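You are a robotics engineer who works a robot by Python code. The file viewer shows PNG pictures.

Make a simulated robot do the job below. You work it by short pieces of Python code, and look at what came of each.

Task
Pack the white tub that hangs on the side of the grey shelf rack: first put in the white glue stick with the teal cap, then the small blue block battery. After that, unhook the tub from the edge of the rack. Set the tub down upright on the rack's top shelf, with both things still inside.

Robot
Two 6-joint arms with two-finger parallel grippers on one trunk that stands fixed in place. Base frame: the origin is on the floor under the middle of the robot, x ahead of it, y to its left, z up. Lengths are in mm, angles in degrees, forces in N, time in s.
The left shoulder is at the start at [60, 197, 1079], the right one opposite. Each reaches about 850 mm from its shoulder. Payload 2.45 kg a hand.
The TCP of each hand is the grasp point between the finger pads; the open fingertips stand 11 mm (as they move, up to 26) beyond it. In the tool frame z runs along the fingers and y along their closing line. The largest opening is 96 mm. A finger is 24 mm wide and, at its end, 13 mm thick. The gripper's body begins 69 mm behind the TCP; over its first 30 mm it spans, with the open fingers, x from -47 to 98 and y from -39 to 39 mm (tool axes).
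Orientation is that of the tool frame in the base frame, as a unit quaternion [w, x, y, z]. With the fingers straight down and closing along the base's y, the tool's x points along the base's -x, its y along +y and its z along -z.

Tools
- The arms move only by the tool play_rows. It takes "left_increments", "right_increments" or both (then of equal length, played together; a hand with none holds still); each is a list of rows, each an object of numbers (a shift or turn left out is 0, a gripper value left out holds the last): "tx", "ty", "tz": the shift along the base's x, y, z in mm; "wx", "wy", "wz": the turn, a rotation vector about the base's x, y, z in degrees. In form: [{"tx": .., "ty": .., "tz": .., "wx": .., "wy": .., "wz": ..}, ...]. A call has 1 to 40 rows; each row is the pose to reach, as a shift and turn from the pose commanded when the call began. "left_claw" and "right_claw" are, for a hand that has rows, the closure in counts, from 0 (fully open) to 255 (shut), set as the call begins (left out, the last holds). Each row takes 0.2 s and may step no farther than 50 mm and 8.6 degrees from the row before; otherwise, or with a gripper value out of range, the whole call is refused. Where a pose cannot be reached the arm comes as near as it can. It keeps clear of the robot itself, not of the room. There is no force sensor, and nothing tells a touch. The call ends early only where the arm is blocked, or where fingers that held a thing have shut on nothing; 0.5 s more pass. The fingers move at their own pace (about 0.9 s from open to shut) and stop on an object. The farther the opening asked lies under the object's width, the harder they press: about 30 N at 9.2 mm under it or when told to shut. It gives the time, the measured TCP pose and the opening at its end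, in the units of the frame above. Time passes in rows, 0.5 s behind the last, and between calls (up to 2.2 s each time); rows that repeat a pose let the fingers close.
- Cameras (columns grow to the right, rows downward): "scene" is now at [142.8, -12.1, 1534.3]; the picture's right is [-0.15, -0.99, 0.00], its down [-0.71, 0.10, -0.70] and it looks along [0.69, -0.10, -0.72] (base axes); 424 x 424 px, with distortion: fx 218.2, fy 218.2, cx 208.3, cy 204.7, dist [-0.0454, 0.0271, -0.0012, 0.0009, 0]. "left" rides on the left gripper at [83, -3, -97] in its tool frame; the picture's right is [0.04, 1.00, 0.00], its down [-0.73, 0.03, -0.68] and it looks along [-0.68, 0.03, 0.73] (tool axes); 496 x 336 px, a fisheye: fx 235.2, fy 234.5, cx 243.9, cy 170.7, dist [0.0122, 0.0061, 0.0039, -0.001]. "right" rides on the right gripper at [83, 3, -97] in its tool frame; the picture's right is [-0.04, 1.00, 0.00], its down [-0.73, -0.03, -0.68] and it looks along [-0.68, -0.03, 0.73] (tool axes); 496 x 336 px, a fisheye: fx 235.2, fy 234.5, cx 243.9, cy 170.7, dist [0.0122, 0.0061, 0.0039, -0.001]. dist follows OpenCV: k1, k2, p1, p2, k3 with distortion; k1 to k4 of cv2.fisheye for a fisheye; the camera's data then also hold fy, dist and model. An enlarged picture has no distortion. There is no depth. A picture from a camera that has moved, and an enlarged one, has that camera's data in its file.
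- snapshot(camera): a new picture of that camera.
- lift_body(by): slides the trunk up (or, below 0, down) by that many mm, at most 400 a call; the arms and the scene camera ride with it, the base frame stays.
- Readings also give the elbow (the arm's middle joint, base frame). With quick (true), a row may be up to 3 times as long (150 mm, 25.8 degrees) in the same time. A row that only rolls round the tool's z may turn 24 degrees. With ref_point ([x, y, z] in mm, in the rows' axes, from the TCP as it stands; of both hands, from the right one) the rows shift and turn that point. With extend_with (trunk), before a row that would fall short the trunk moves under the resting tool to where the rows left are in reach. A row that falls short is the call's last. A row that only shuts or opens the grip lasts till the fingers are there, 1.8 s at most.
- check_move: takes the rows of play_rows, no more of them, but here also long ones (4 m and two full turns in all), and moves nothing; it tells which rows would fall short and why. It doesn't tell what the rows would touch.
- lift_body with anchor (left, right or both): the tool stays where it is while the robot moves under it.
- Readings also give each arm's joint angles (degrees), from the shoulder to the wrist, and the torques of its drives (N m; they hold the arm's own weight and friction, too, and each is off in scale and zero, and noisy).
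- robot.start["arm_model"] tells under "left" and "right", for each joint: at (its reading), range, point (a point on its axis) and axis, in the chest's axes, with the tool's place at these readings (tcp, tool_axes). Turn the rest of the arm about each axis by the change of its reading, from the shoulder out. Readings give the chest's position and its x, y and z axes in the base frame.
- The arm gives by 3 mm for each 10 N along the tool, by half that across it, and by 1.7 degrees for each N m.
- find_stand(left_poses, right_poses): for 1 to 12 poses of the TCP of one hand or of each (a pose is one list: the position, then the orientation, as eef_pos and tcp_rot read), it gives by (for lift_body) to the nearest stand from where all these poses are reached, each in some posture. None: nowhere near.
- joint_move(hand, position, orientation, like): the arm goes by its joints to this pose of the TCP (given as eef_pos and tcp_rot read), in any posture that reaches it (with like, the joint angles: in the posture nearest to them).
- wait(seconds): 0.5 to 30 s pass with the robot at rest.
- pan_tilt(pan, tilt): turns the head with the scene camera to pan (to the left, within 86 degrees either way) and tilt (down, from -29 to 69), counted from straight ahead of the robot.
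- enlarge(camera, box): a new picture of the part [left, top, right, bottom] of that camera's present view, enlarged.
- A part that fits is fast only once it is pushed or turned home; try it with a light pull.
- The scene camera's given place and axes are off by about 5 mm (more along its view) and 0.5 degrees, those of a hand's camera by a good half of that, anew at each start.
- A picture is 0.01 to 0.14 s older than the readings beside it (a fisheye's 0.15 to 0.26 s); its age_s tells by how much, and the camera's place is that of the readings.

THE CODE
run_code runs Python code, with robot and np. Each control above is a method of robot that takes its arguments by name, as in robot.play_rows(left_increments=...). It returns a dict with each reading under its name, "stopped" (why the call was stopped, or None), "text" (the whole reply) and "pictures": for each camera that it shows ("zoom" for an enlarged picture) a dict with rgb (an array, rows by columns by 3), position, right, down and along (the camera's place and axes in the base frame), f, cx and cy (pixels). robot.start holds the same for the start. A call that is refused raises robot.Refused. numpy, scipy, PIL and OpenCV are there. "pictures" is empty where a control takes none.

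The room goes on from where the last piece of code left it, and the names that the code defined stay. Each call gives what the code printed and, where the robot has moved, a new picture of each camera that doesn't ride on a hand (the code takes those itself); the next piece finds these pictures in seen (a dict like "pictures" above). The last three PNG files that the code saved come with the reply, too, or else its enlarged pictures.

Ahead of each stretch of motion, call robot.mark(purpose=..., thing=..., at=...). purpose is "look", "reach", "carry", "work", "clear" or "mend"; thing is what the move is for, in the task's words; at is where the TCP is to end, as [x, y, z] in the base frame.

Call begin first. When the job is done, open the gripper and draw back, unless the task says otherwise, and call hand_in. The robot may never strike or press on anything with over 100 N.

Request:
begin()

```text
The code runs in /workdir/runs/start0.
clock: 0.0
left_eef_pos: [304.3, 7.8, 1332.5]
left_tcp_rot: [0.0, -0.001, 1.0, 0.0]
left_gripper_width: 96.0
left_joint angles: [-54.5, 19.0, 0.0, 62.3, -12.7, 114.7, 50.8]
left_joint torques: [-1.64, -10.65, 0.62, -4.07, -0.09, 0.01, 0.05]
left_elbow: [144.2, 195.4, 1403.9]
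right_eef_pos: [316.5, -302.6, 1291.4]
right_tcp_rot: [-0.001, -0.001, 1.0, 0.0]
right_gripper_width: 96.1
right_joint angles: [-11.0, -6.8, 0.0, 81.6, -20.7, 108.1, 5.1]
right_joint torques: [-1.69, -3.94, 0.17, -5.49, 0.02, 0.01, 0.01]
right_elbow: [55.2, -313.0, 1393.9]
trunk travel left (down, up): [-554.0, 36.0]
chest position: [0.3, 0.5, 1075.9]
chest axes: [[1.0, -0.0002, -0.0003], [0.0002, 1.0, 0.0], [0.0003, 0.0, 1.0]]
head pan, tilt: [-8.3, 45.8]
at 0 s; pictures: scene
```

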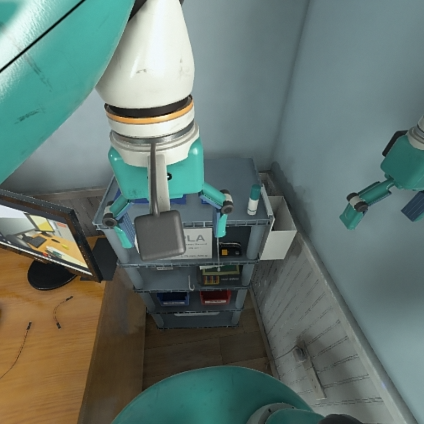

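```python
from PIL import Image
import json
print({k:v for k,v in robot.start.items() if k not in('pictures','text')})
def save(p,name,s=1):
    im=Image.fromarray(np.asarray(p['rgb']).astype(np.uint8))
    if s!=1: im=im.resize((int(im.width*s),int(im.height*s)),Image.LANCZOS)
    im.save(name)
def meta(p): return {k:v for k,v in p.items() if k!='rgb'}
L0=robot.snapshot(camera='left')['pictures']['left']
R0=robot.snapshot(camera='right')['pictures']['right']
Z0=robot.enlarge(camera='scene',box=[80,130,310,360])['pictures']['zoom']
print(meta(L0),meta(R0),meta(Z0),Z0['rgb'].shape)
save(L0,'l.png',2);save(R0,'r.png',2);save(Z0,'z.png')
```

```text
{'stopped': None, 'clock': 0.0, 'left_eef_pos': [304.3, 7.8, 1332.5], 'left_tcp_rot': [0.0, -0.001, 1.0, 0.0], 'left_gripper_width': 96.0, 'left_joint angles': [-54.5, 19.0, 0.0, 62.3, -12.7, 114.7, 50.8], 'left_joint torques': [-1.64, -10.65, 0.62, -4.07, -0.09, 0.01, 0.05], 'left_elbow': [144.2, 195.4, 1403.9], 'right_eef_pos': [316.5, -302.6, 1291.4], 'right_tcp_rot': [-0.001, -0.001, 1.0, 0.0], 'right_gripper_width': 96.1, 'right_joint angles': [-11.0, -6.8, 0.0, 81.6, -20.7, 108.1, 5.1], 'right_joint torques': [-1.69, -3.94, 0.17, -5.49, 0.02, 0.01, 0.01], 'right_elbow': [55.2, -313.0, 1393.9], 'trunk travel left (down, up)': [-554.0, 36.0], 'chest position': [0.3, 0.5, 1075.9], 'chest axes': [[1.0, -0.0002, -0.0003], [0.0002, 1.0, 0.0], [0.0003, 0.0, 1.0]], 'head pan, tilt': [-8.3, 45.8], 'arm_model': {'left': {'at': [-54.52, 19.03, 0.0, 62.26, -12.65, 114.72, 50.83], 'range': [[-129.0, 129.0], [-84.0, 118.0], [0.0, 0.0], [2.0, 147.0], [-164.0, 164.0], [-115.0, 115.0], [-172.0, 172.0]], 'point': [[59.7, 143.0, -147.0], [59.7, 197.2, 1.5], [78.6, 204.7, 99.8], [142.4, 192.6, 327.8], [191.6, 144.5, 397.5], [302.8, 7.9, 478.6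], [302.9, 7.9, 408.6]], 'axis': [[-0.0003, 0.3429, 0.9394], [0.8144, 0.5452, -0.1988], [0.0, 0.0, 0.0], [0.8144, 0.5452, -0.1988], [-0.5736, 0.7043, -0.4184], [0.7754, 0.6315, 0.0002], [-0.0003, 0.0001, 1.0]], 'slides': [False, False, False, False, False, False, False], 'tcp': [302.9, 7.9, 257.0], 'tool_axes': [[-1.0, 0.0001, -0.0003], [0.0001, 1.0, 0.0], [0.0003, -0.0001, -1.0]]}, 'right': {'at': [-11.04, -6.85, 0.0, 81.62, -20.71, 108.07, 5.06], 'range': [[-129.0, 129.0], [-84.0, 118.0], [0.0, 0.0], [2.0, 147.0], [-164.0, 164.0], [-115.0, 115.0], [-172.0, 172.0]], 'point': [[59.7, -143.0, -147.0], [59.7, -197.2, 1.5], [47.9, -233.5, 94.4], [55.0, -313.4, 317.4], [132.2, -319.2, 377.3], [315.9, -303.1, 437.5], [315.9, -303.0, 367.5]], 'axis': [[0.0003, 0.3429, -0.9394], [-0.1915, 0.922, 0.3365], [0.0, 0.0, 0.0], [-0.1915, 0.922, 0.3365], [0.947, 0.0834, 0.3104], [-0.0879, 0.9961, 0.0004], [0.0002, 0.0004, -1.0]], 'slides': [False, False, False, False, False, False, False], 'tcp': [315.9, -303.0, 215.9], 'tool_axes': [[-1.0, 0.0004, -0.0002], [0.0004, 1.0, 0.0004], [0.0002, 0.0004, -1.0]]}}}
{'position': array([ 221.5,    5. , 1429.5]), 'right': array([-4.020e-02,  9.992e-01,  1.000e-04]), 'down': array([0.7335, 0.0295, 0.679 ]), 'along': array([ 0.6785,  0.0274, -0.7341]), 'f': 235.2, 'cx': 243.9, 'cy': 170.7, 'fy': 234.5, 'dist': array([ 0.0122,  0.0061,  0.0039, -0.001 ]), 'model': 'fisheye', 'age_s': 0.162} {'position': array([ 233.6, -300.5, 1388.8]), 'right': array([ 3.960e-02,  9.992e-01, -3.000e-04]), 'down': array([ 0.7348, -0.0289,  0.6777]), 'along': array([ 0.6771, -0.027 , -0.7353]), 'f': 235.2, 'cx': 243.9, 'cy': 170.7, 'fy': 234.5, 'dist': array([ 0.0122,  0.0061,  0.0039, -0.001 ]), 'model': 'fisheye', 'age_s': 0.215} {'position': array([ 142.8,  -12.1,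 1534.3]), 'right': array([-0.1451, -0.9894,  0.    ]), 'down': array([-0.7094,  0.104 , -0.6971]), 'along': array([ 0.6897, -0.1011, -0.717 ]), 'f': 393.9, 'cx': 236.9, 'cy': 136.9, 'age_s': 0.019} (424, 424, 3)
at 0 s; pictures: l.png, r.png, z.png
```

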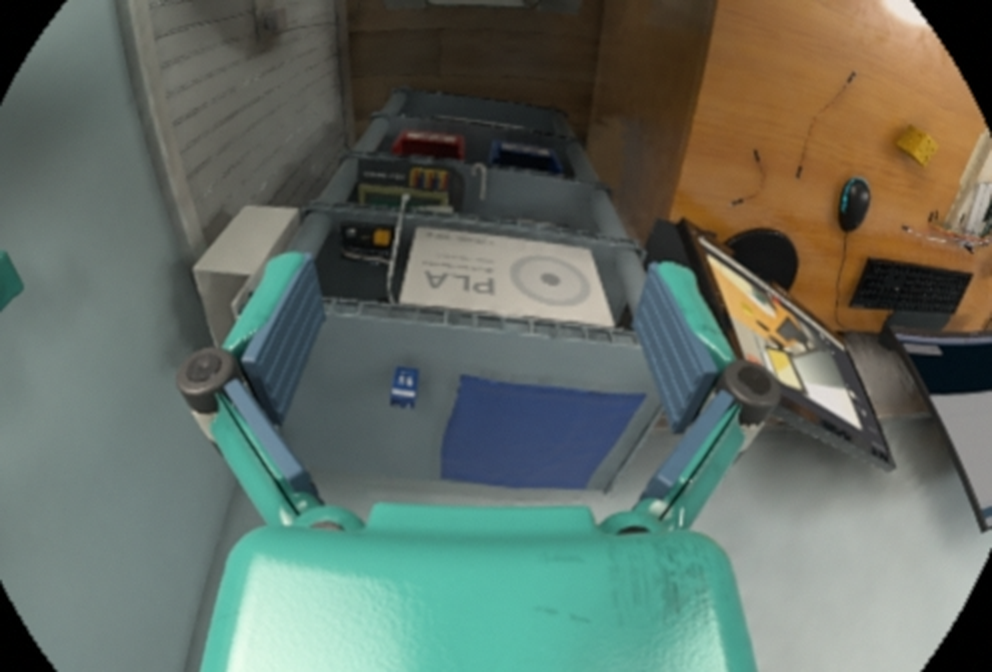

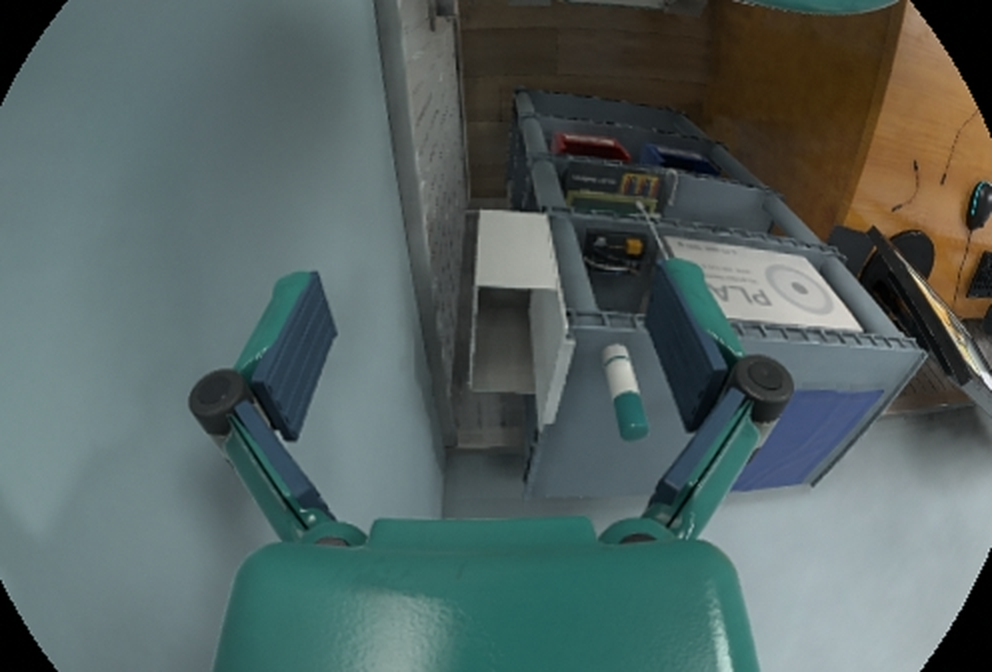

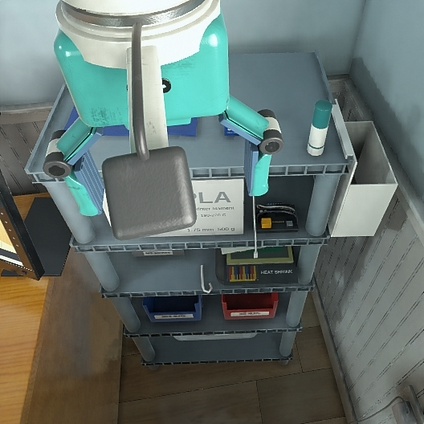

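```python
def enl(cam,box): return robot.enlarge(camera=cam,box=box)['pictures']['zoom']
ZS=enl('scene',[225,175,315,265])
ZR=enl('right',[215,90,345,230])
ZL=enl('left',[80,85,230,215])
for z in (ZS,ZR,ZL): print(meta(z),z['rgb'].shape)
save(ZS,'zs.png',2);save(ZR,'zr.png',2);save(ZL,'zl.png',2)
```

```text
{'position': array([ 142.8,  -12.1, 1534.3]), 'right': array([-0.1451, -0.9894,  0.    ]), 'down': array([-0.7094,  0.104 , -0.6971]), 'along': array([ 0.6897, -0.1011, -0.717 ]), 'f': 1015.0, 'cx': -77.9, 'cy': 139.2, 'age_s': 0.019} (424, 424, 3)
{'position': array([ 233.6, -300.5, 1388.8]), 'right': array([ 3.960e-02,  9.992e-01, -3.000e-04]), 'down': array([ 0.7348, -0.0289,  0.6777]), 'along': array([ 0.6771, -0.027 , -0.7353]), 'f': 755.1, 'cx': 116.2, 'cy': 288.1, 'age_s': 0.215} (496, 496, 3)
{'position': array([ 221.5,    5. , 1429.5]), 'right': array([-4.020e-02,  9.992e-01,  1.000e-04]), 'down': array([0.7335, 0.0295, 0.679 ]), 'along': array([ 0.6785,  0.0274, -0.7341]), 'f': 609.0, 'cx': 532.1, 'cy': 318.2, 'age_s': 0.162} (496, 496, 3)
at 0 s; pictures: zs.png, zr.png, zl.png
```

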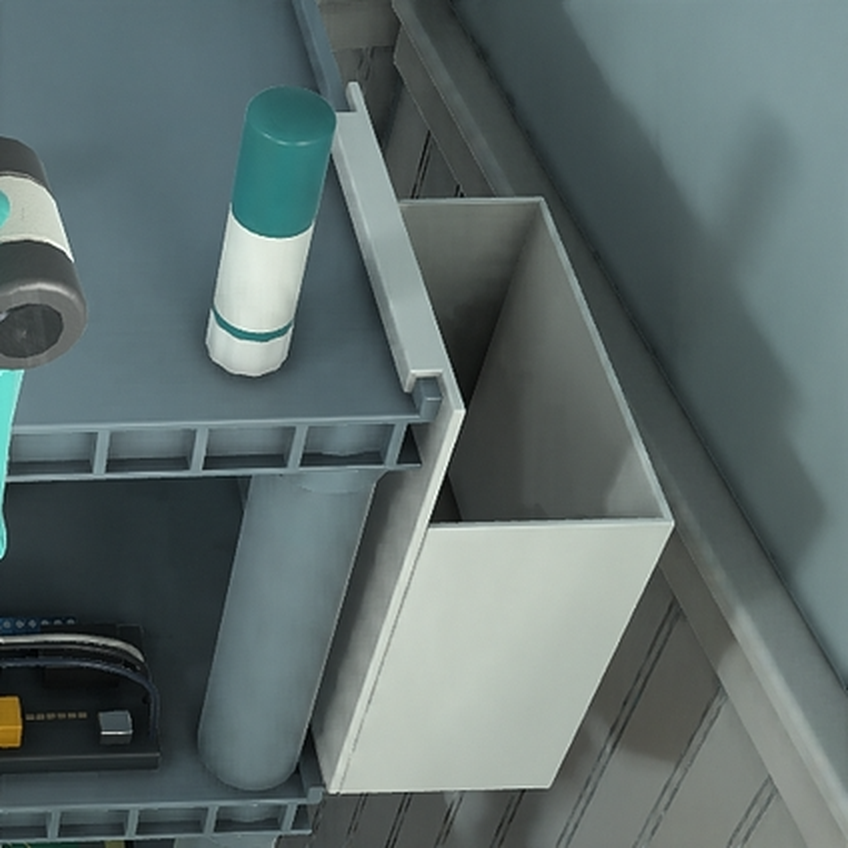

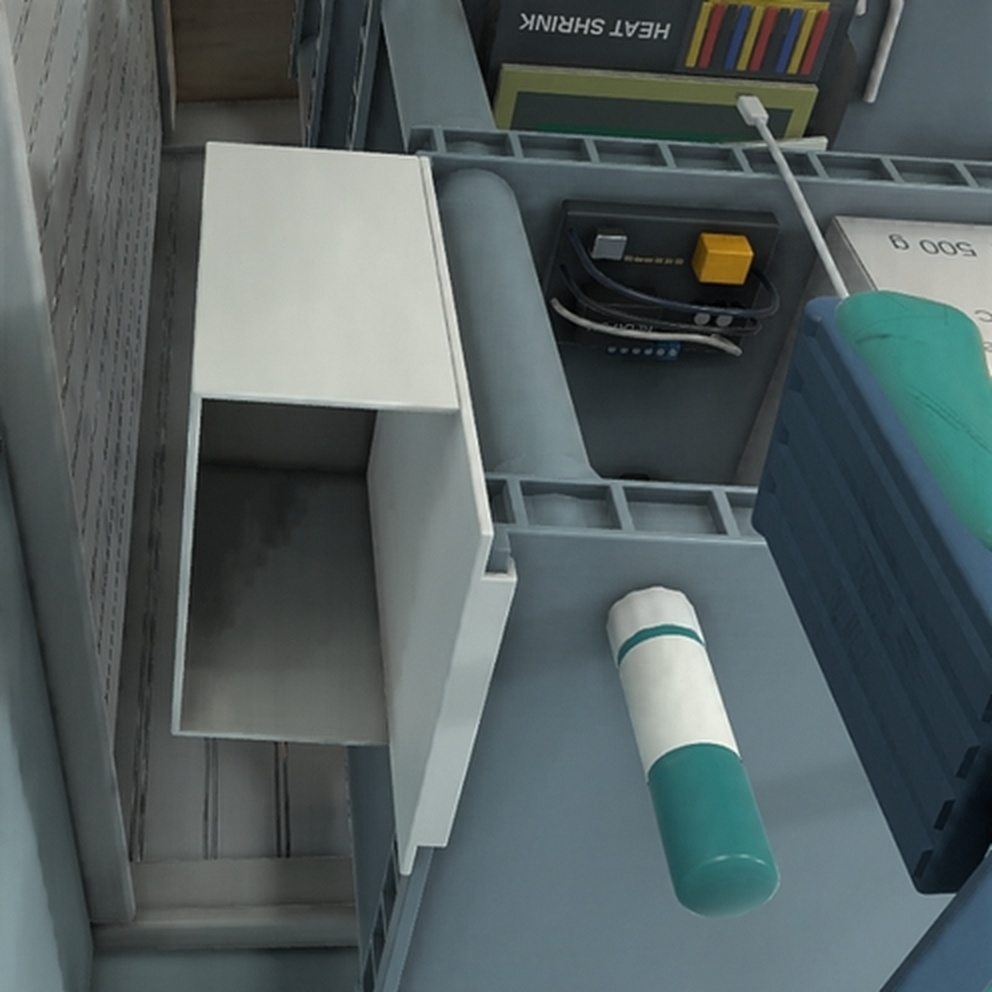

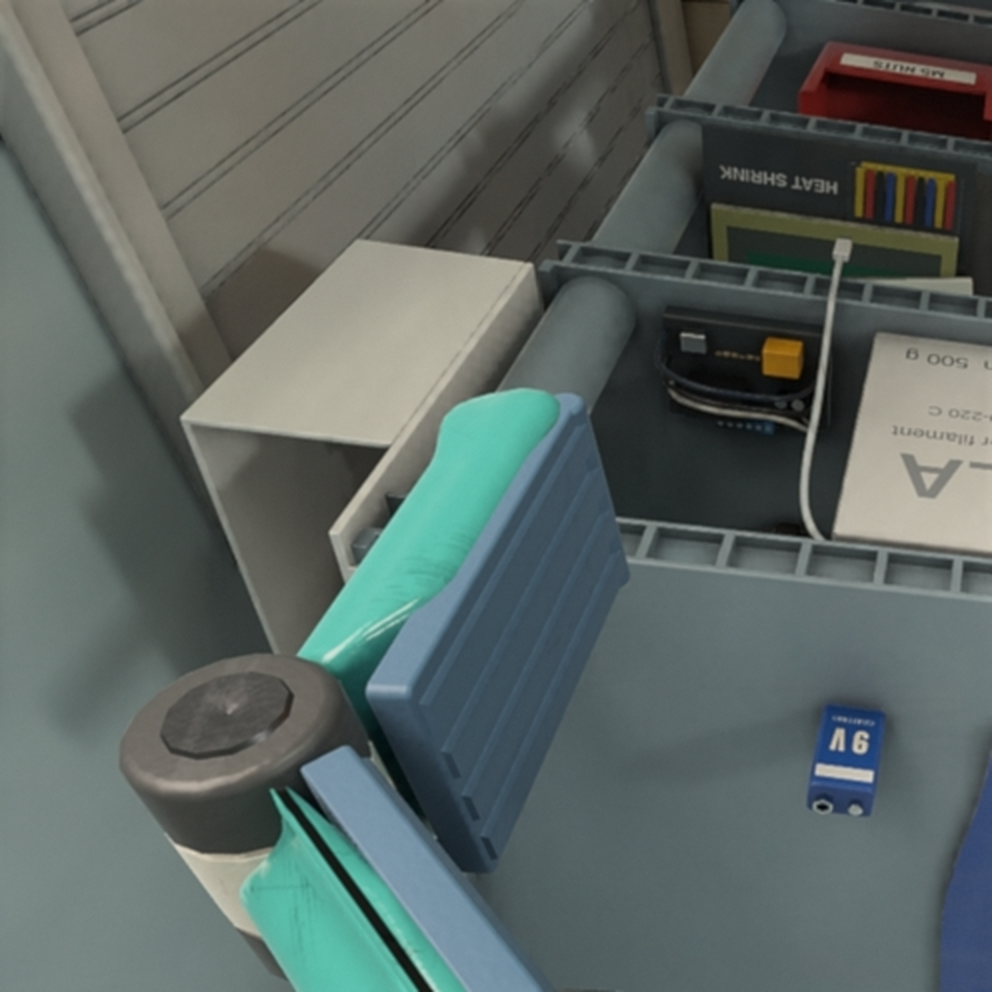

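```python
import cv2
np.set_printoptions(precision=1,suppress=True)
def ray(p,u,v,s=1):
    u=(u+0.5)/s-0.5; v=(v+0.5)/s-0.5
    fy=p.get('fy',p['f'])
    K=np.array([[p['f'],0,p['cx']],[0,fy,p['cy']],[0,0,1.]])
    if 'dist' in p and p['dist'] is not None:
        pt=np.array([[[u,v]]],float)
        if p.get('model')=='fisheye': x,y=cv2.fisheye.undistortPoints(pt,K,np.array(p['dist'],float))[0,0]
        else: x,y=cv2.undistortPoints(pt,K,np.array(p['dist'],float))[0,0]
    else: x=(u-p['cx'])/p['f']; y=(v-p['cy'])/fy
    d=np.array(p['along'])+x*np.array(p['right'])+y*np.array(p['down'])
    return np.array(p['position'],float),d/np.linalg.norm(d)
def tri(*rays):
    A=np.zeros((3,3));b=np.zeros(3)
    for o,d in rays:
        M=np.eye(3)-np.outer(d,d);A+=M;b+=M@o
    X=np.linalg.solve(A,b)
    return X,[round(float(np.linalg.norm(np.cross(X-o,d))),1) for o,d in rays]
def atz(r,z):
    o,d=r; return o+d*(z-o[2])/d[2]
def proj(p,X,s=1):
    X=np.atleast_2d(np.array(X,float))-np.array(p['position'])
    c=np.stack([X@np.array(p['right']),X@np.array(p['down']),X@np.array(p['along'])],1)
    fy=p.get('fy',p['f'])
    K=np.array([[p['f'],0,p['cx']],[0,fy,p['cy']],[0,0,1.]])
    if 'dist' in p and p['dist'] is not None:
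        if p.get('model')=='fisheye': uv=cv2.fisheye.projectPoints(c[None],np.zeros(3),np.zeros(3),K,np.array(p['dist'],float))[0][0]
        else: uv=cv2.projectPoints(c,np.zeros(3),np.zeros(3),K,np.array(p['dist'],float))[0][:,0]
    else: uv=np.stack([c[:,0]/c[:,2]*p['f']+p['cx'],c[:,1]/c[:,2]*fy+p['cy']],1)
    return (uv+0.5)*s-0.5
S=lambda u,v:ray(ZS,u,v,2); R=lambda u,v:ray(ZR,u,v,2); L=lambda u,v:ray(ZL,u,v,2)
pts={
'rim near outer':(S(672,523),R(191,394),L(182,418)),
'rim near inner':(S(429,526),R(458,410),L(389,444)),
'rim far outer':(S(543,198),R(172,735)),
'bot near outer':(S(551,788),R(207,142),L(357,240)),
'bot near inner(back plate)':(S(330,792),R(429,157),L(532,263)),
'plate top near':(S(461,409),R(488,536),L(335,531)),
'plate top far':(S(352,83),R(405,874)),
'hook near':(S(412,372),R(514,573)),
'glue top':(S(291,114),R(727,885)),
'shelf corner near':(S(420,416),R(497,530)),
'yellow':(S(10,700),R(725,270)),
}
for k,v in pts.items(): print(k,*tri(*v))
```

```text
rim near outer [ 489.7 -322.9 1029.4] [2.5, 1.7, 0.8]
rim near inner [ 496.3 -245.7 1032.9] [1.9, 1.4, 0.6]
rim far outer [ 631.3 -337.3 1034.2] [2.7, 2.7]
bot near outer [ 486.9 -320.5  877.4] [4.0, 2.0, 2.0]
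bot near inner(back plate) [ 495.  -239.8  879.6] [3.2, 1.9, 1.3]
plate top near [ 497.3 -243.6 1087. ] [1.8, 1.6, 0.8]
plate top far [ 641.9 -259.7 1088.4] [2.5, 2.5]
hook near [ 512.4 -235.3 1086.6] [0.8, 0.8]
glue top [ 539.  -193.1 1170.3] [1.2, 1.2]
shelf corner near [ 507.1 -238.6 1073.5] [1.6, 1.6]
yellow [ 535.1 -130.1  899.7] [1.2, 1.2]
at 0 s; pictures: none, as the robot has not moved
```

```python
ZS2=enl('scene',[90,110,250,270])
ZS3=enl('scene',[250,100,424,274])
ZR2=enl('right',[150,80,330,260])
save(ZS2,'a.png',2);save(ZS3,'b.png',2);save(ZR2,'c.png',2)
```

```text
at 0 s; pictures: a.png, b.png, c.png
```

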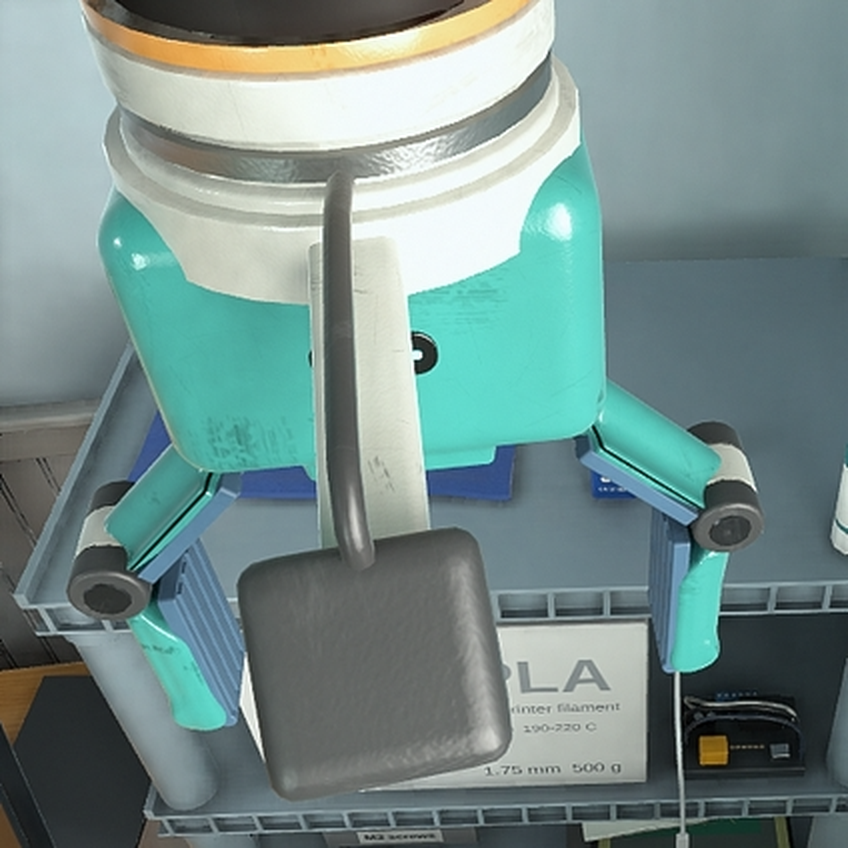

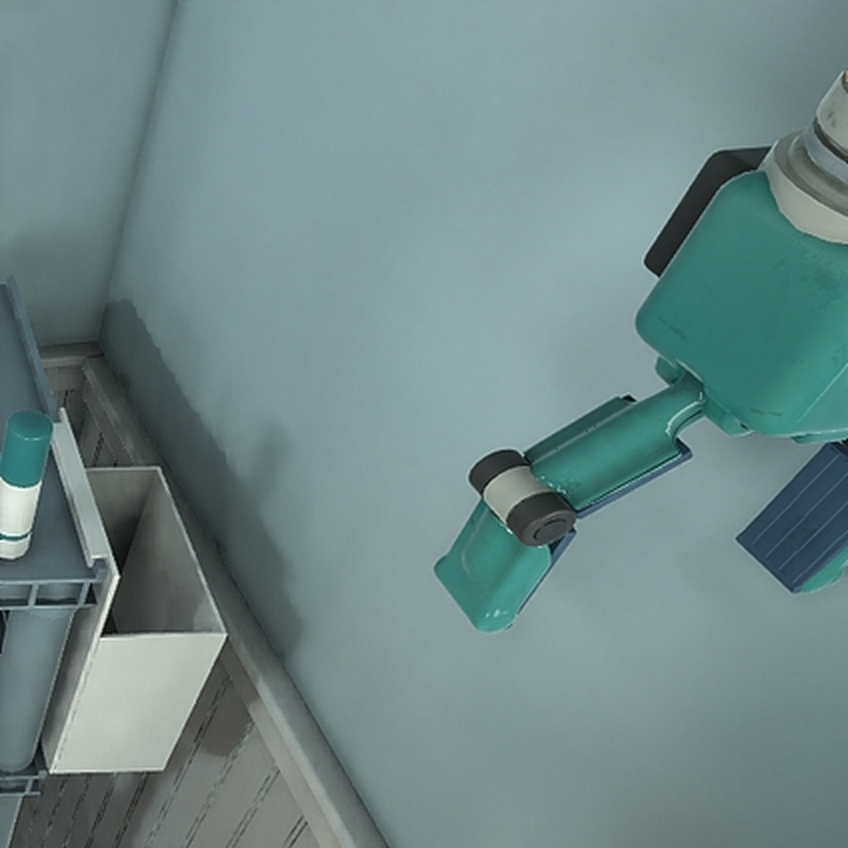

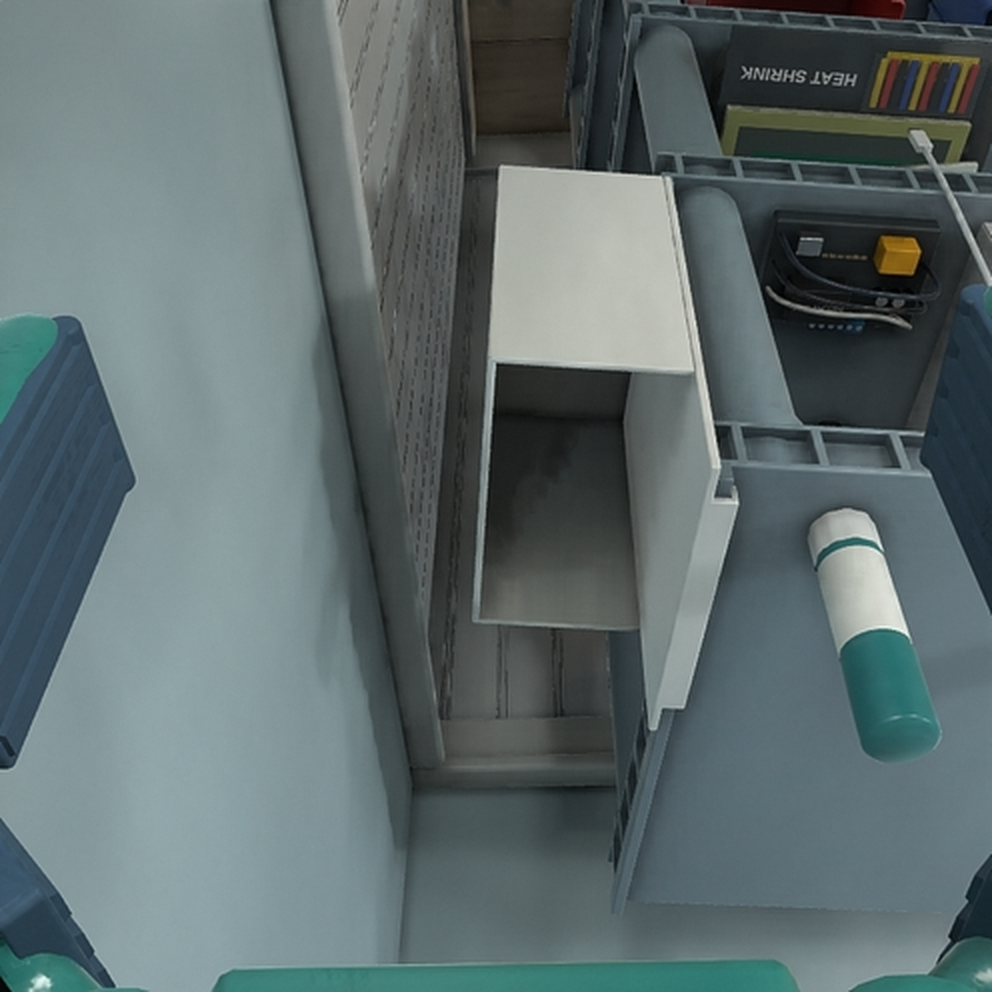

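```python
S2=lambda u,v:ray(ZS2,u,v,2);S3=lambda u,v:ray(ZS3,u,v,2);R2=lambda u,v:ray(ZR2,u,v,2)
Lf=lambda u,v:ray(L0,u,v,2);Rf=lambda u,v:ray(R0,u,v,2)
print('corner',tri(S3(100,342),R2(412,789)))
def plane(r1,r2):
    n=np.cross(r1[1],r2[1]);n/=np.linalg.norm(n);return n,n@r1[0]
def hit(r,pl):
    o,d=r;n,c=pl;return o+d*(c-n@o)/(n@d)
pl=plane(R2(412,768),R2(270,0))
for uv in [(103,354),(290,676),(388,845)]: print('wall/rail',hit(S3(*uv),pl))
print('shelf far right',tri(S3(10,278),R2(617,912)))
print('shelf near left',tri(S2(20,600),Lf(700,352)) , atz(S2(20,603),1073), atz(Rf(923,350),1073))
print('shelf far left',atz(Lf(608,490),1073),atz(Rf(812,486),1073))
for uv in [(461,376),(645,395),(586,487),(442,480)]: print('cloth',atz(Lf(*uv),1074))
print('batt',tri(S2(594,498),L(885,711)), atz(L(885,711),1073),atz(L(826,706),1073))
print('knuckle L+y',tri(S2(104,598),Lf(754,386))[0]-np.array(robot.start['left_eef_pos']))
print('knuckle L-y',tri(S2(733,529),Lf(206,370))[0]-np.array(robot.start['left_eef_pos']))
E=np.array(robot.start['left_eef_pos'])
def atx(r,x):
    o,d=r;return o+d*(x-o[0])/d[0]
for n,uv in dict(kn=(754,386),knout=(780,390),tip=(652,266),padbase=(684,430),kn2=(206,370),kn2out=(178,375),tip2=(310,256)).items():
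    print(n,atx(Lf(*uv),E[0]-12)-E,atx(Lf(*uv),E[0]-15)-E)
ZB=enl('left',[178,168,226,216]); save(ZB,'a.png',2)
ZH=enl('scene',[255,200,295,240]); save(ZH,'b.png',2)
ZHR=enl('right',[265,145,325,205]); save(ZHR,'c.png',2)
```

```text
corner (array([ 865.4, -393.1,  965. ]), [4.3, 4.3])
wall/rail [ 860.1 -396.1  949.8]
wall/rail [ 499.8 -397.3  952.1]
wall/rail [ 377.3 -397.8  952.7]
shelf far right (array([ 799.1, -271.4, 1086.7]), [3.7, 3.7])
shelf near left (array([ 484.7,  201.2, 1153.9]), [2.8, 2.8]) [ 559.9  246.7 1073. ] [ 560.9  251.1 1073. ]
shelf far left [ 862.2  219.7 1073. ] [ 883.7  230.2 1073. ]
cloth [ 602.8   -9.9 1074. ]
cloth [ 629.8  210.2 1074. ]
cloth [ 848.9  180.8 1074. ]
cloth [ 831.4  -38.9 1074. ]
batt (array([ 596.3,  -57.2, 1071.3]), [2.0, 2.0]) [ 596.7  -55.8 1073. ] [ 594.6  -80.5 1073. ]
knuckle L+y [-15.3  57.2  37.2]
knuckle L-y [-11.3 -63.5  33.2]
kn [-12.   61.4  32.8] [-15.   58.7  35.5]
knout [-12.   68.5  34.1] [-15.   65.5  36.8]
tip [-12.   48.1 -14.5] [-15.   45.9  -9.8]
padbase [-12.   39.2  44.7] [-15.   37.4  46.9]
kn2 [-12.  -63.8  32.5] [-15.  -61.2  35.3]
kn2out [-12.  -70.8  34.6] [-15.  -67.9  37.3]
tip2 [-12.  -51.5 -14. ] [-15.  -49.5  -9.3]
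at 0 s; pictures: a.png, b.png, c.png
```

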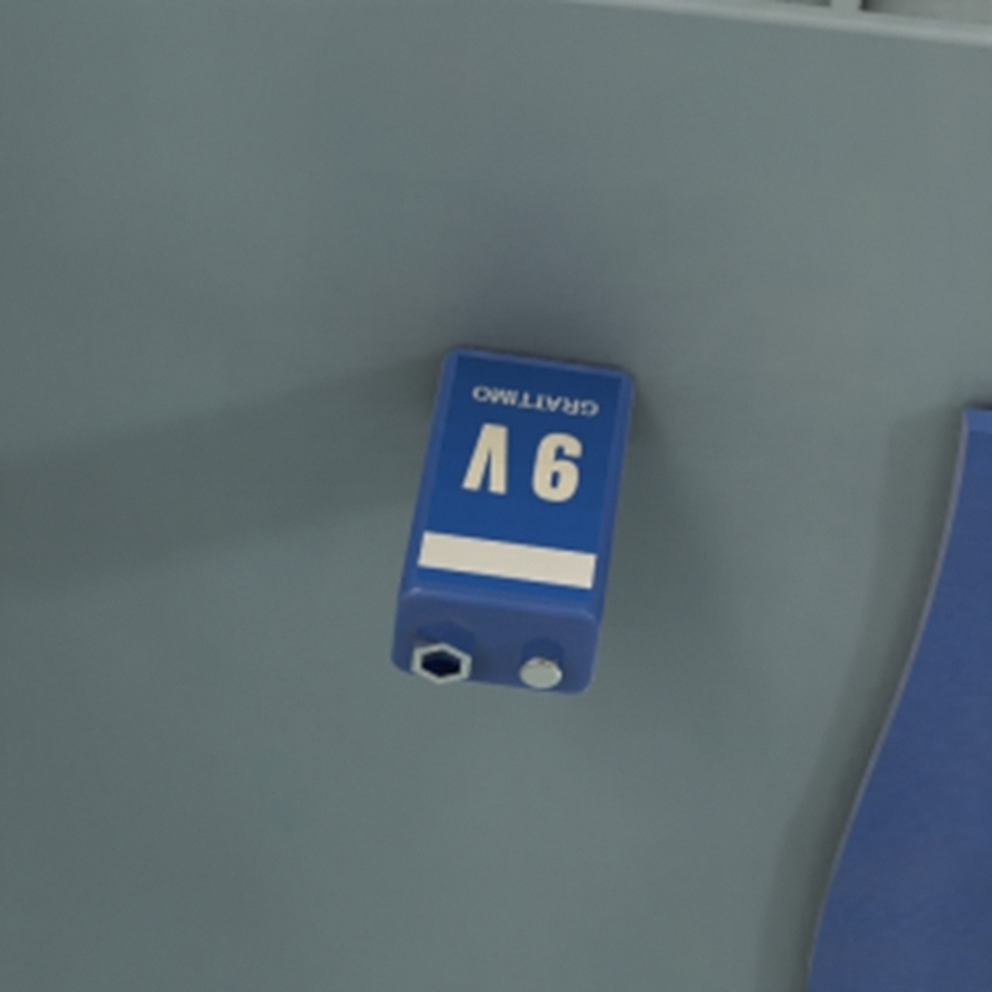

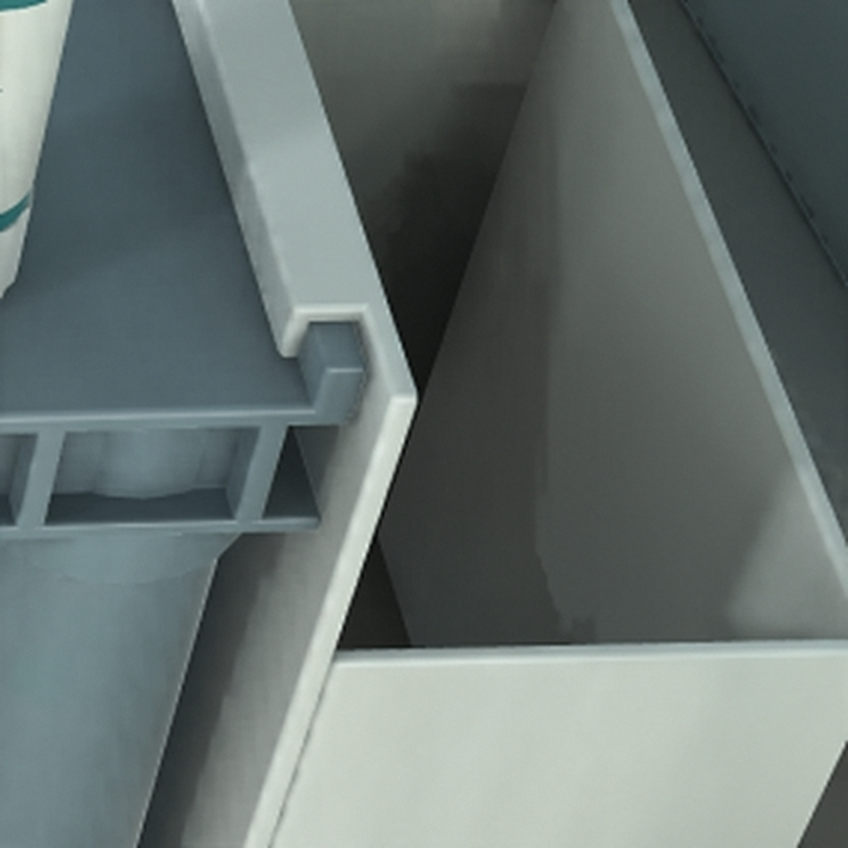

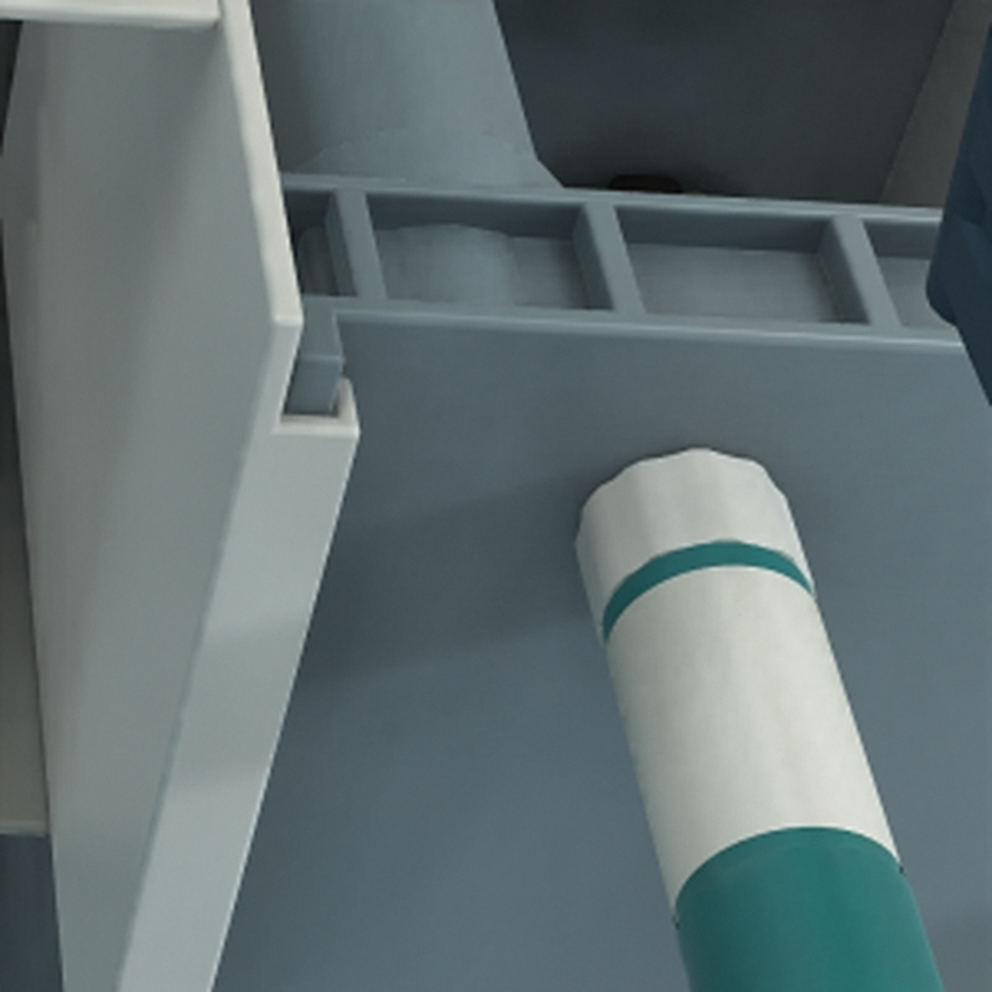

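```python
ZT1=enl('right',[230,98,290,158]); save(ZT1,'a.png',2)
ZT2=enl('right',[228,165,288,225]); save(ZT2,'b.png',2)
ZT3=enl('right',[285,168,345,228]); save(ZT3,'c.png',2)
```

```text
at 0 s; pictures: a.png, b.png, c.png
```

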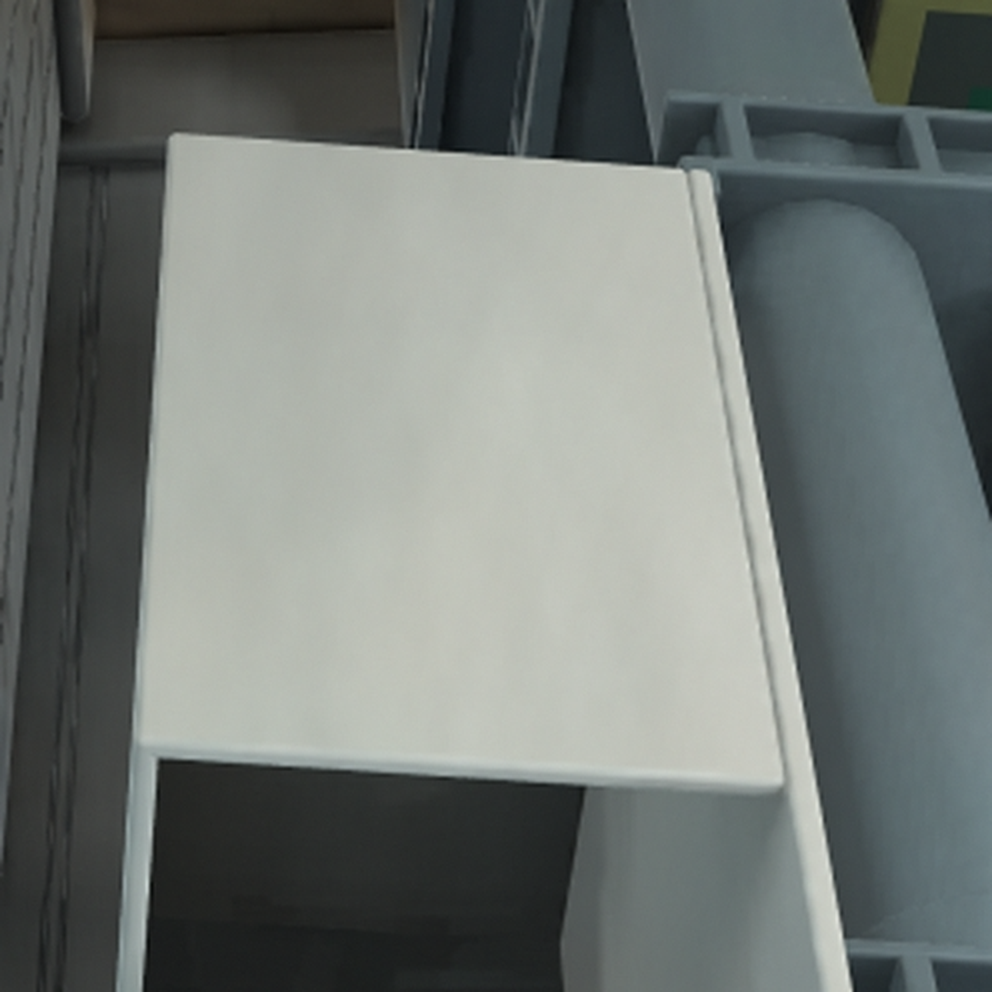

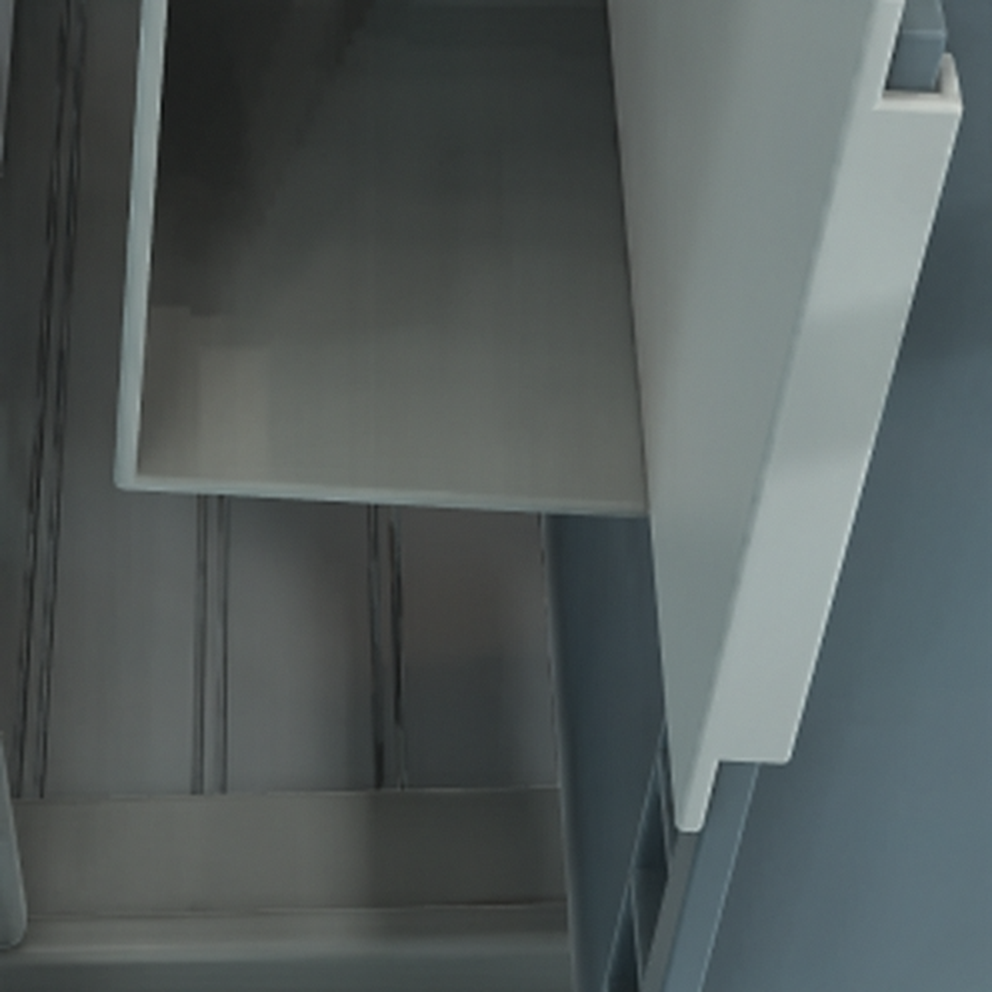

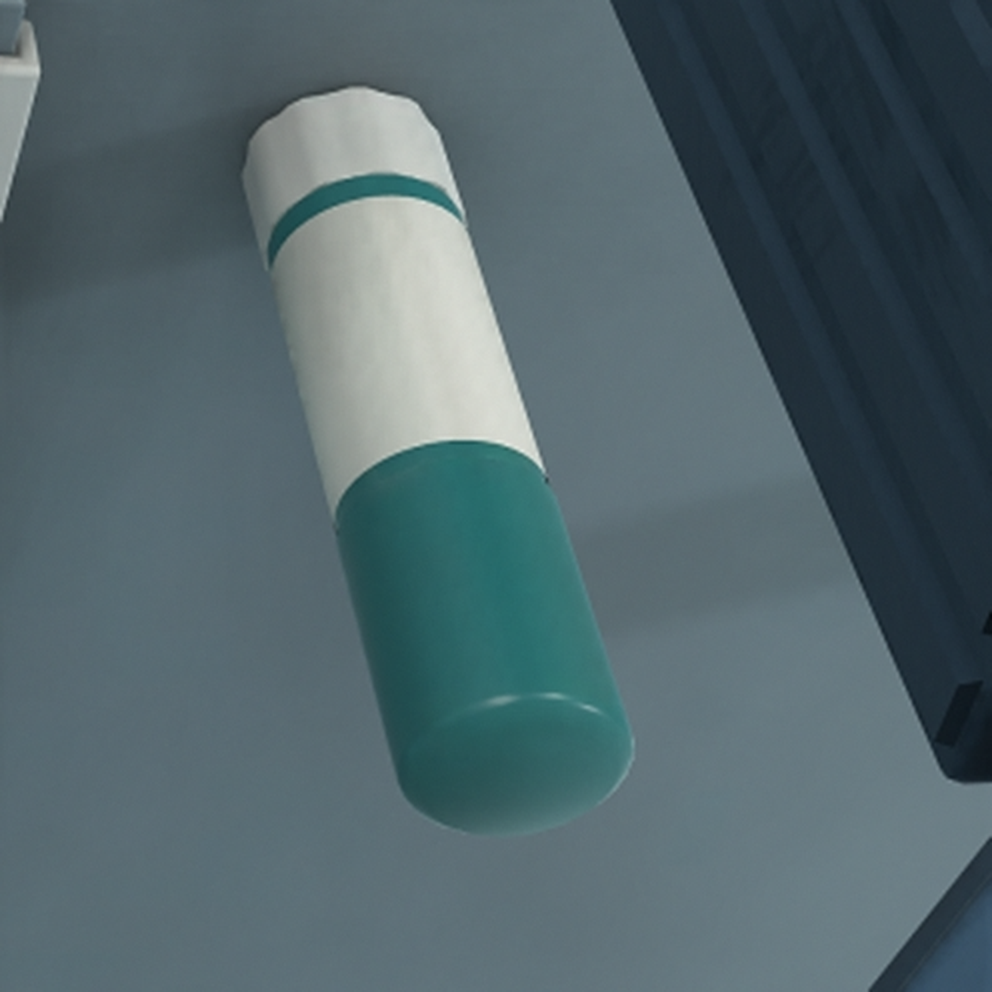

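```python
from scipy.optimize import least_squares
from scipy.spatial.transform import Rotation as Rot
def corr(p,c):
    # c: 3 shift + 3 rot(deg) in camera axes
    M=np.stack([p['right'],p['down'],p['along']],1).astype(float)
    q=dict(p); q['position']=np.array(p['position'])+M@c[:3]
    M2=M@Rot.from_rotvec(np.radians(c[3:])).as_matrix()
    q['right'],q['down'],q['along']=M2.T
    return q
# tub local: origin = rim, near end, plate's inner face; a along length, b toward the rack, c up
def tubpt(t,name):
    x,y,z,yaw,roll,Ln,W,H,P,tw,tp=t
    loc=dict(rno=(0,-W,0),rni=(0,0,0),rfo=(Ln,-W,0),rfi=(Ln,0,0),bno=(0,-W,-H),bnp=(0,tp,-H),bni=(0,0,-H),
      pni=(0,0,P),pnp=(0,tp,P),pfi=(Ln,0,P),pfp=(Ln,tp,P),rno_in=(tw,-W+tw,0),rfo_in=(Ln-tw,-W+tw,0))[name]
    return np.array([x,y,z])+Rot.from_euler('ZX',[yaw,roll],degrees=True).apply(loc)
obs=[('R',ZT1,'rno',135,742),('R',ZT1,'rno_in',158,758),('R',ZT1,'rni',783,779),('R',ZT1,'bno',169,132),('R',ZT1,'bnp',710,170),('R',ZT1,'bni',688,169),
('R',ZT2,'rfo',115,489),('R',ZT2,'rfo_in',137,477),('R',ZT2,'rfi',648,518),('R',ZT2,'pfi',676,831),('R',ZT2,'pfp',701,832),
('R',ZHR,'pni',273,321),('R',ZHR,'pnp',303,322),
('S',ZS,'rno',673,523),('S',ZS,'rfo',544,197),('S',ZS,'bno',551,788),('S',ZS,'bnp',329,793),('S',ZS,'pfi',357,82),('S',ZS,'pfp',348,82),
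('S',ZH,'pni',418,397),('S',ZH,'pnp',395,398),('S',ZH,'rni',334,660),
('L',ZL,'rno',181,417),('L',ZL,'rni',389,443),('L',ZL,'bno',357,239),('L',ZL,'bnp',532,262),('L',ZL,'pni',329,531)]
free={'hook':[('R',ZHR,359,432),('S',ZH,294,309)],
'lip':[('R',ZHR,341,359),('S',ZH,327,371)],
'shelfc':[('R',ZHR,336,317),('S',ZH,314,412)],
'plug':[('R',ZR,751,110),('L',ZL,842,250),('S',ZS2,682,840)],
'silver':[('R',ZR,610,246),('L',ZL,692,343),('S',ZS,115,722)],
'battc':[('S',ZS2,594,498),('L',ZB,636,371)],
'g':[('R',ZR,897,245),('L',ZL,912,357),('S',ZS2,616,769)],
'red':[('L',ZL,907,68),('S',Z0,252*2,314.5*2)],
}
free.pop('red')
fn=list(free)
X0=[tri(*[ray(p,u,v,2) for c,p,u,v in free[k]])[0] for k in fn]
def unpack(x): return x[:11],dict(S=x[11:17],R=x[17:23],L=x[23:29]),x[29:].reshape(-1,3)
def res(x):
    t,C,F=unpack(x);r=[]
    def e(c,p,X,u,v):
        o,d=ray(corr(p,C[c]),u,v,2);w=X-o;return np.cross(w/np.linalg.norm(w),d)/0.0008
    for c,p,n,u,v in obs: r+=list(e(c,p,tubpt(t,n),u,v))
    for k,X in zip(fn,F):
        for c,p,u,v in free[k]: r+=list(e(c,p,X,u,v))
    r+=list(C['S']/[3,3,6,.35,.35,.35])+list(C['R']/[1.8,1.8,3,.2,.2,.2])+list(C['L']/[1.8,1.8,3,.2,.2,.2])
    return np.array(r)
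x0=np.concatenate([[496,-245,1032,-6,0,145,78,153,55,2.4,3],np.zeros(18),np.ravel(X0)])
sol=least_squares(res,x0);T,C,F=unpack(sol.x)
np.set_printoptions(precision=2,suppress=True)
print(T,C,dict(zip(fn,F)),sol.cost,np.abs(sol.fun).max(),sep='\n')
print(np.sqrt(np.diag(np.linalg.inv(sol.jac.T@sol.jac)))[:11])
cr=lambda c,p,u,v:ray(corr(p,C[c]),u,v,2)
print('glue top',tri(cr('S',ZS,291,116),cr('R',ZT3,516,763)))
zs=F[fn.index('shelfc')][2]
print('glue base',atz(cr('R',ZT3,243,178),zs),atz(cr('R',ZT3,442,140),zs),atz(cr('R',ZT3,358,86),zs))
print('glue top w',atz(cr('R',ZT3,398,780),1168),atz(cr('R',ZT3,635,745),1168))
print('batt',atz(cr('L',ZB,443,349),zs),atz(cr('L',ZB,636,371),zs))
for z in (44,46,48): print(z,[atz(cr('L',ZB,*uv),zs+z) for uv in [(400,588),(604,616),(390,670),(592,697)]])
pl=plane(cr('R',ZR2,412,768),cr('R',ZR2,270,0))
for uv in [(103,354),(290,676),(388,845)]: print('wall/rail',hit(cr('S',ZS3,*uv),pl))
ER=np.array(robot.start['right_eef_pos'])
for uv in [(215,394),(765,380)]: print('R knuckle',atx(cr('R',R0,*uv),ER[0]-14)-ER,atx(Rf(*uv),ER[0]-14)-ER)
for uv in [(206,370),(754,386)]: print('L knuckle',atx(cr('L',L0,*uv),E[0]-14)-E)
print('knuckle L+y',tri(cr('S',ZS2,104,598),cr('L',L0,754,386))[0]-E)
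print('knuckle L-y',tri(cr('S',ZS2,733,529),cr('L',L0,206,370))[0]-E)
```

```text
[ 499.81 -246.15 1029.77   -6.29    0.55  150.35   78.17  156.41   55.76
    2.71    3.48]
{'S': array([ 1.15,  1.84, -3.63,  0.56, -0.27,  0.13]), 'R': array([ 0.24,  0.31,  1.81,  0.05, -0.22, -0.05]), 'L': array([ 0.09,  0.39, -0.86, -0.08,  0.07,  0.03])}
{'hook': array([ 517.28, -235.73, 1085.21]), 'lip': array([ 508.99, -237.99, 1081.96]), 'shelfc': array([ 508.83, -237.61, 1074.68]), 'plug': array([ 521.21, -102.49,  804.04]), 'silver': array([ 539.35, -170.26,  875.74]), 'battc': array([ 630.48,  -59.81, 1041.98]), 'g': array([544.33, -59.55, 872.91])}
17.59622569684043
1.6077754187970166
[3.1  1.9  4.15 0.16 0.15 1.44 0.74 1.67 0.61 0.27 0.24]
glue top (array([ 543.26, -193.84, 1168.53]), [0.3, 0.3])
glue base [ 546.71 -205.81 1074.68] [ 540.87 -181.47 1074.68] [ 531.04 -193.49 1074.68]
glue top w [ 546.08 -205.8  1168.  ] [ 540.67 -181.56 1168.  ]
batt [ 592.94  -80.61 1074.68] [ 596.3   -54.25 1074.68]
44 [array([ 591.71,  -79.72, 1118.68]), array([ 596.29,  -53.77, 1118.68]), array([ 608.47,  -82.73, 1118.68]), array([ 613.09,  -56.44, 1118.68])]
46 [array([ 589.34,  -79.18, 1120.68]), array([ 593.89,  -53.39, 1120.68]), array([ 605.98,  -82.17, 1120.68]), array([ 610.58,  -56.04, 1120.68])]
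48 [array([ 586.96,  -78.63, 1122.68]), array([ 591.48,  -53.01, 1122.68]), array([ 603.5 ,  -81.61, 1122.68]), array([ 608.06,  -55.65, 1122.68])]
wall/rail [ 872.04 -398.22  949.98]
wall/rail [ 506.63 -399.51  949.39]
wall/rail [ 382.65 -400.    948.99]
R knuckle [-14.   -60.42  37.29] [-14.   -61.46  37.13]
R knuckle [-14.    57.39  37.17] [-14.    58.79  37.22]
L knuckle [-14.  -62.   35.1]
L knuckle [-14.    60.01  35.42]
knuckle L+y [-13.68  59.37  36.35]
knuckle L-y [-11.02 -63.82  33.54]
at 0 s; pictures: none, as the robot has not moved
```

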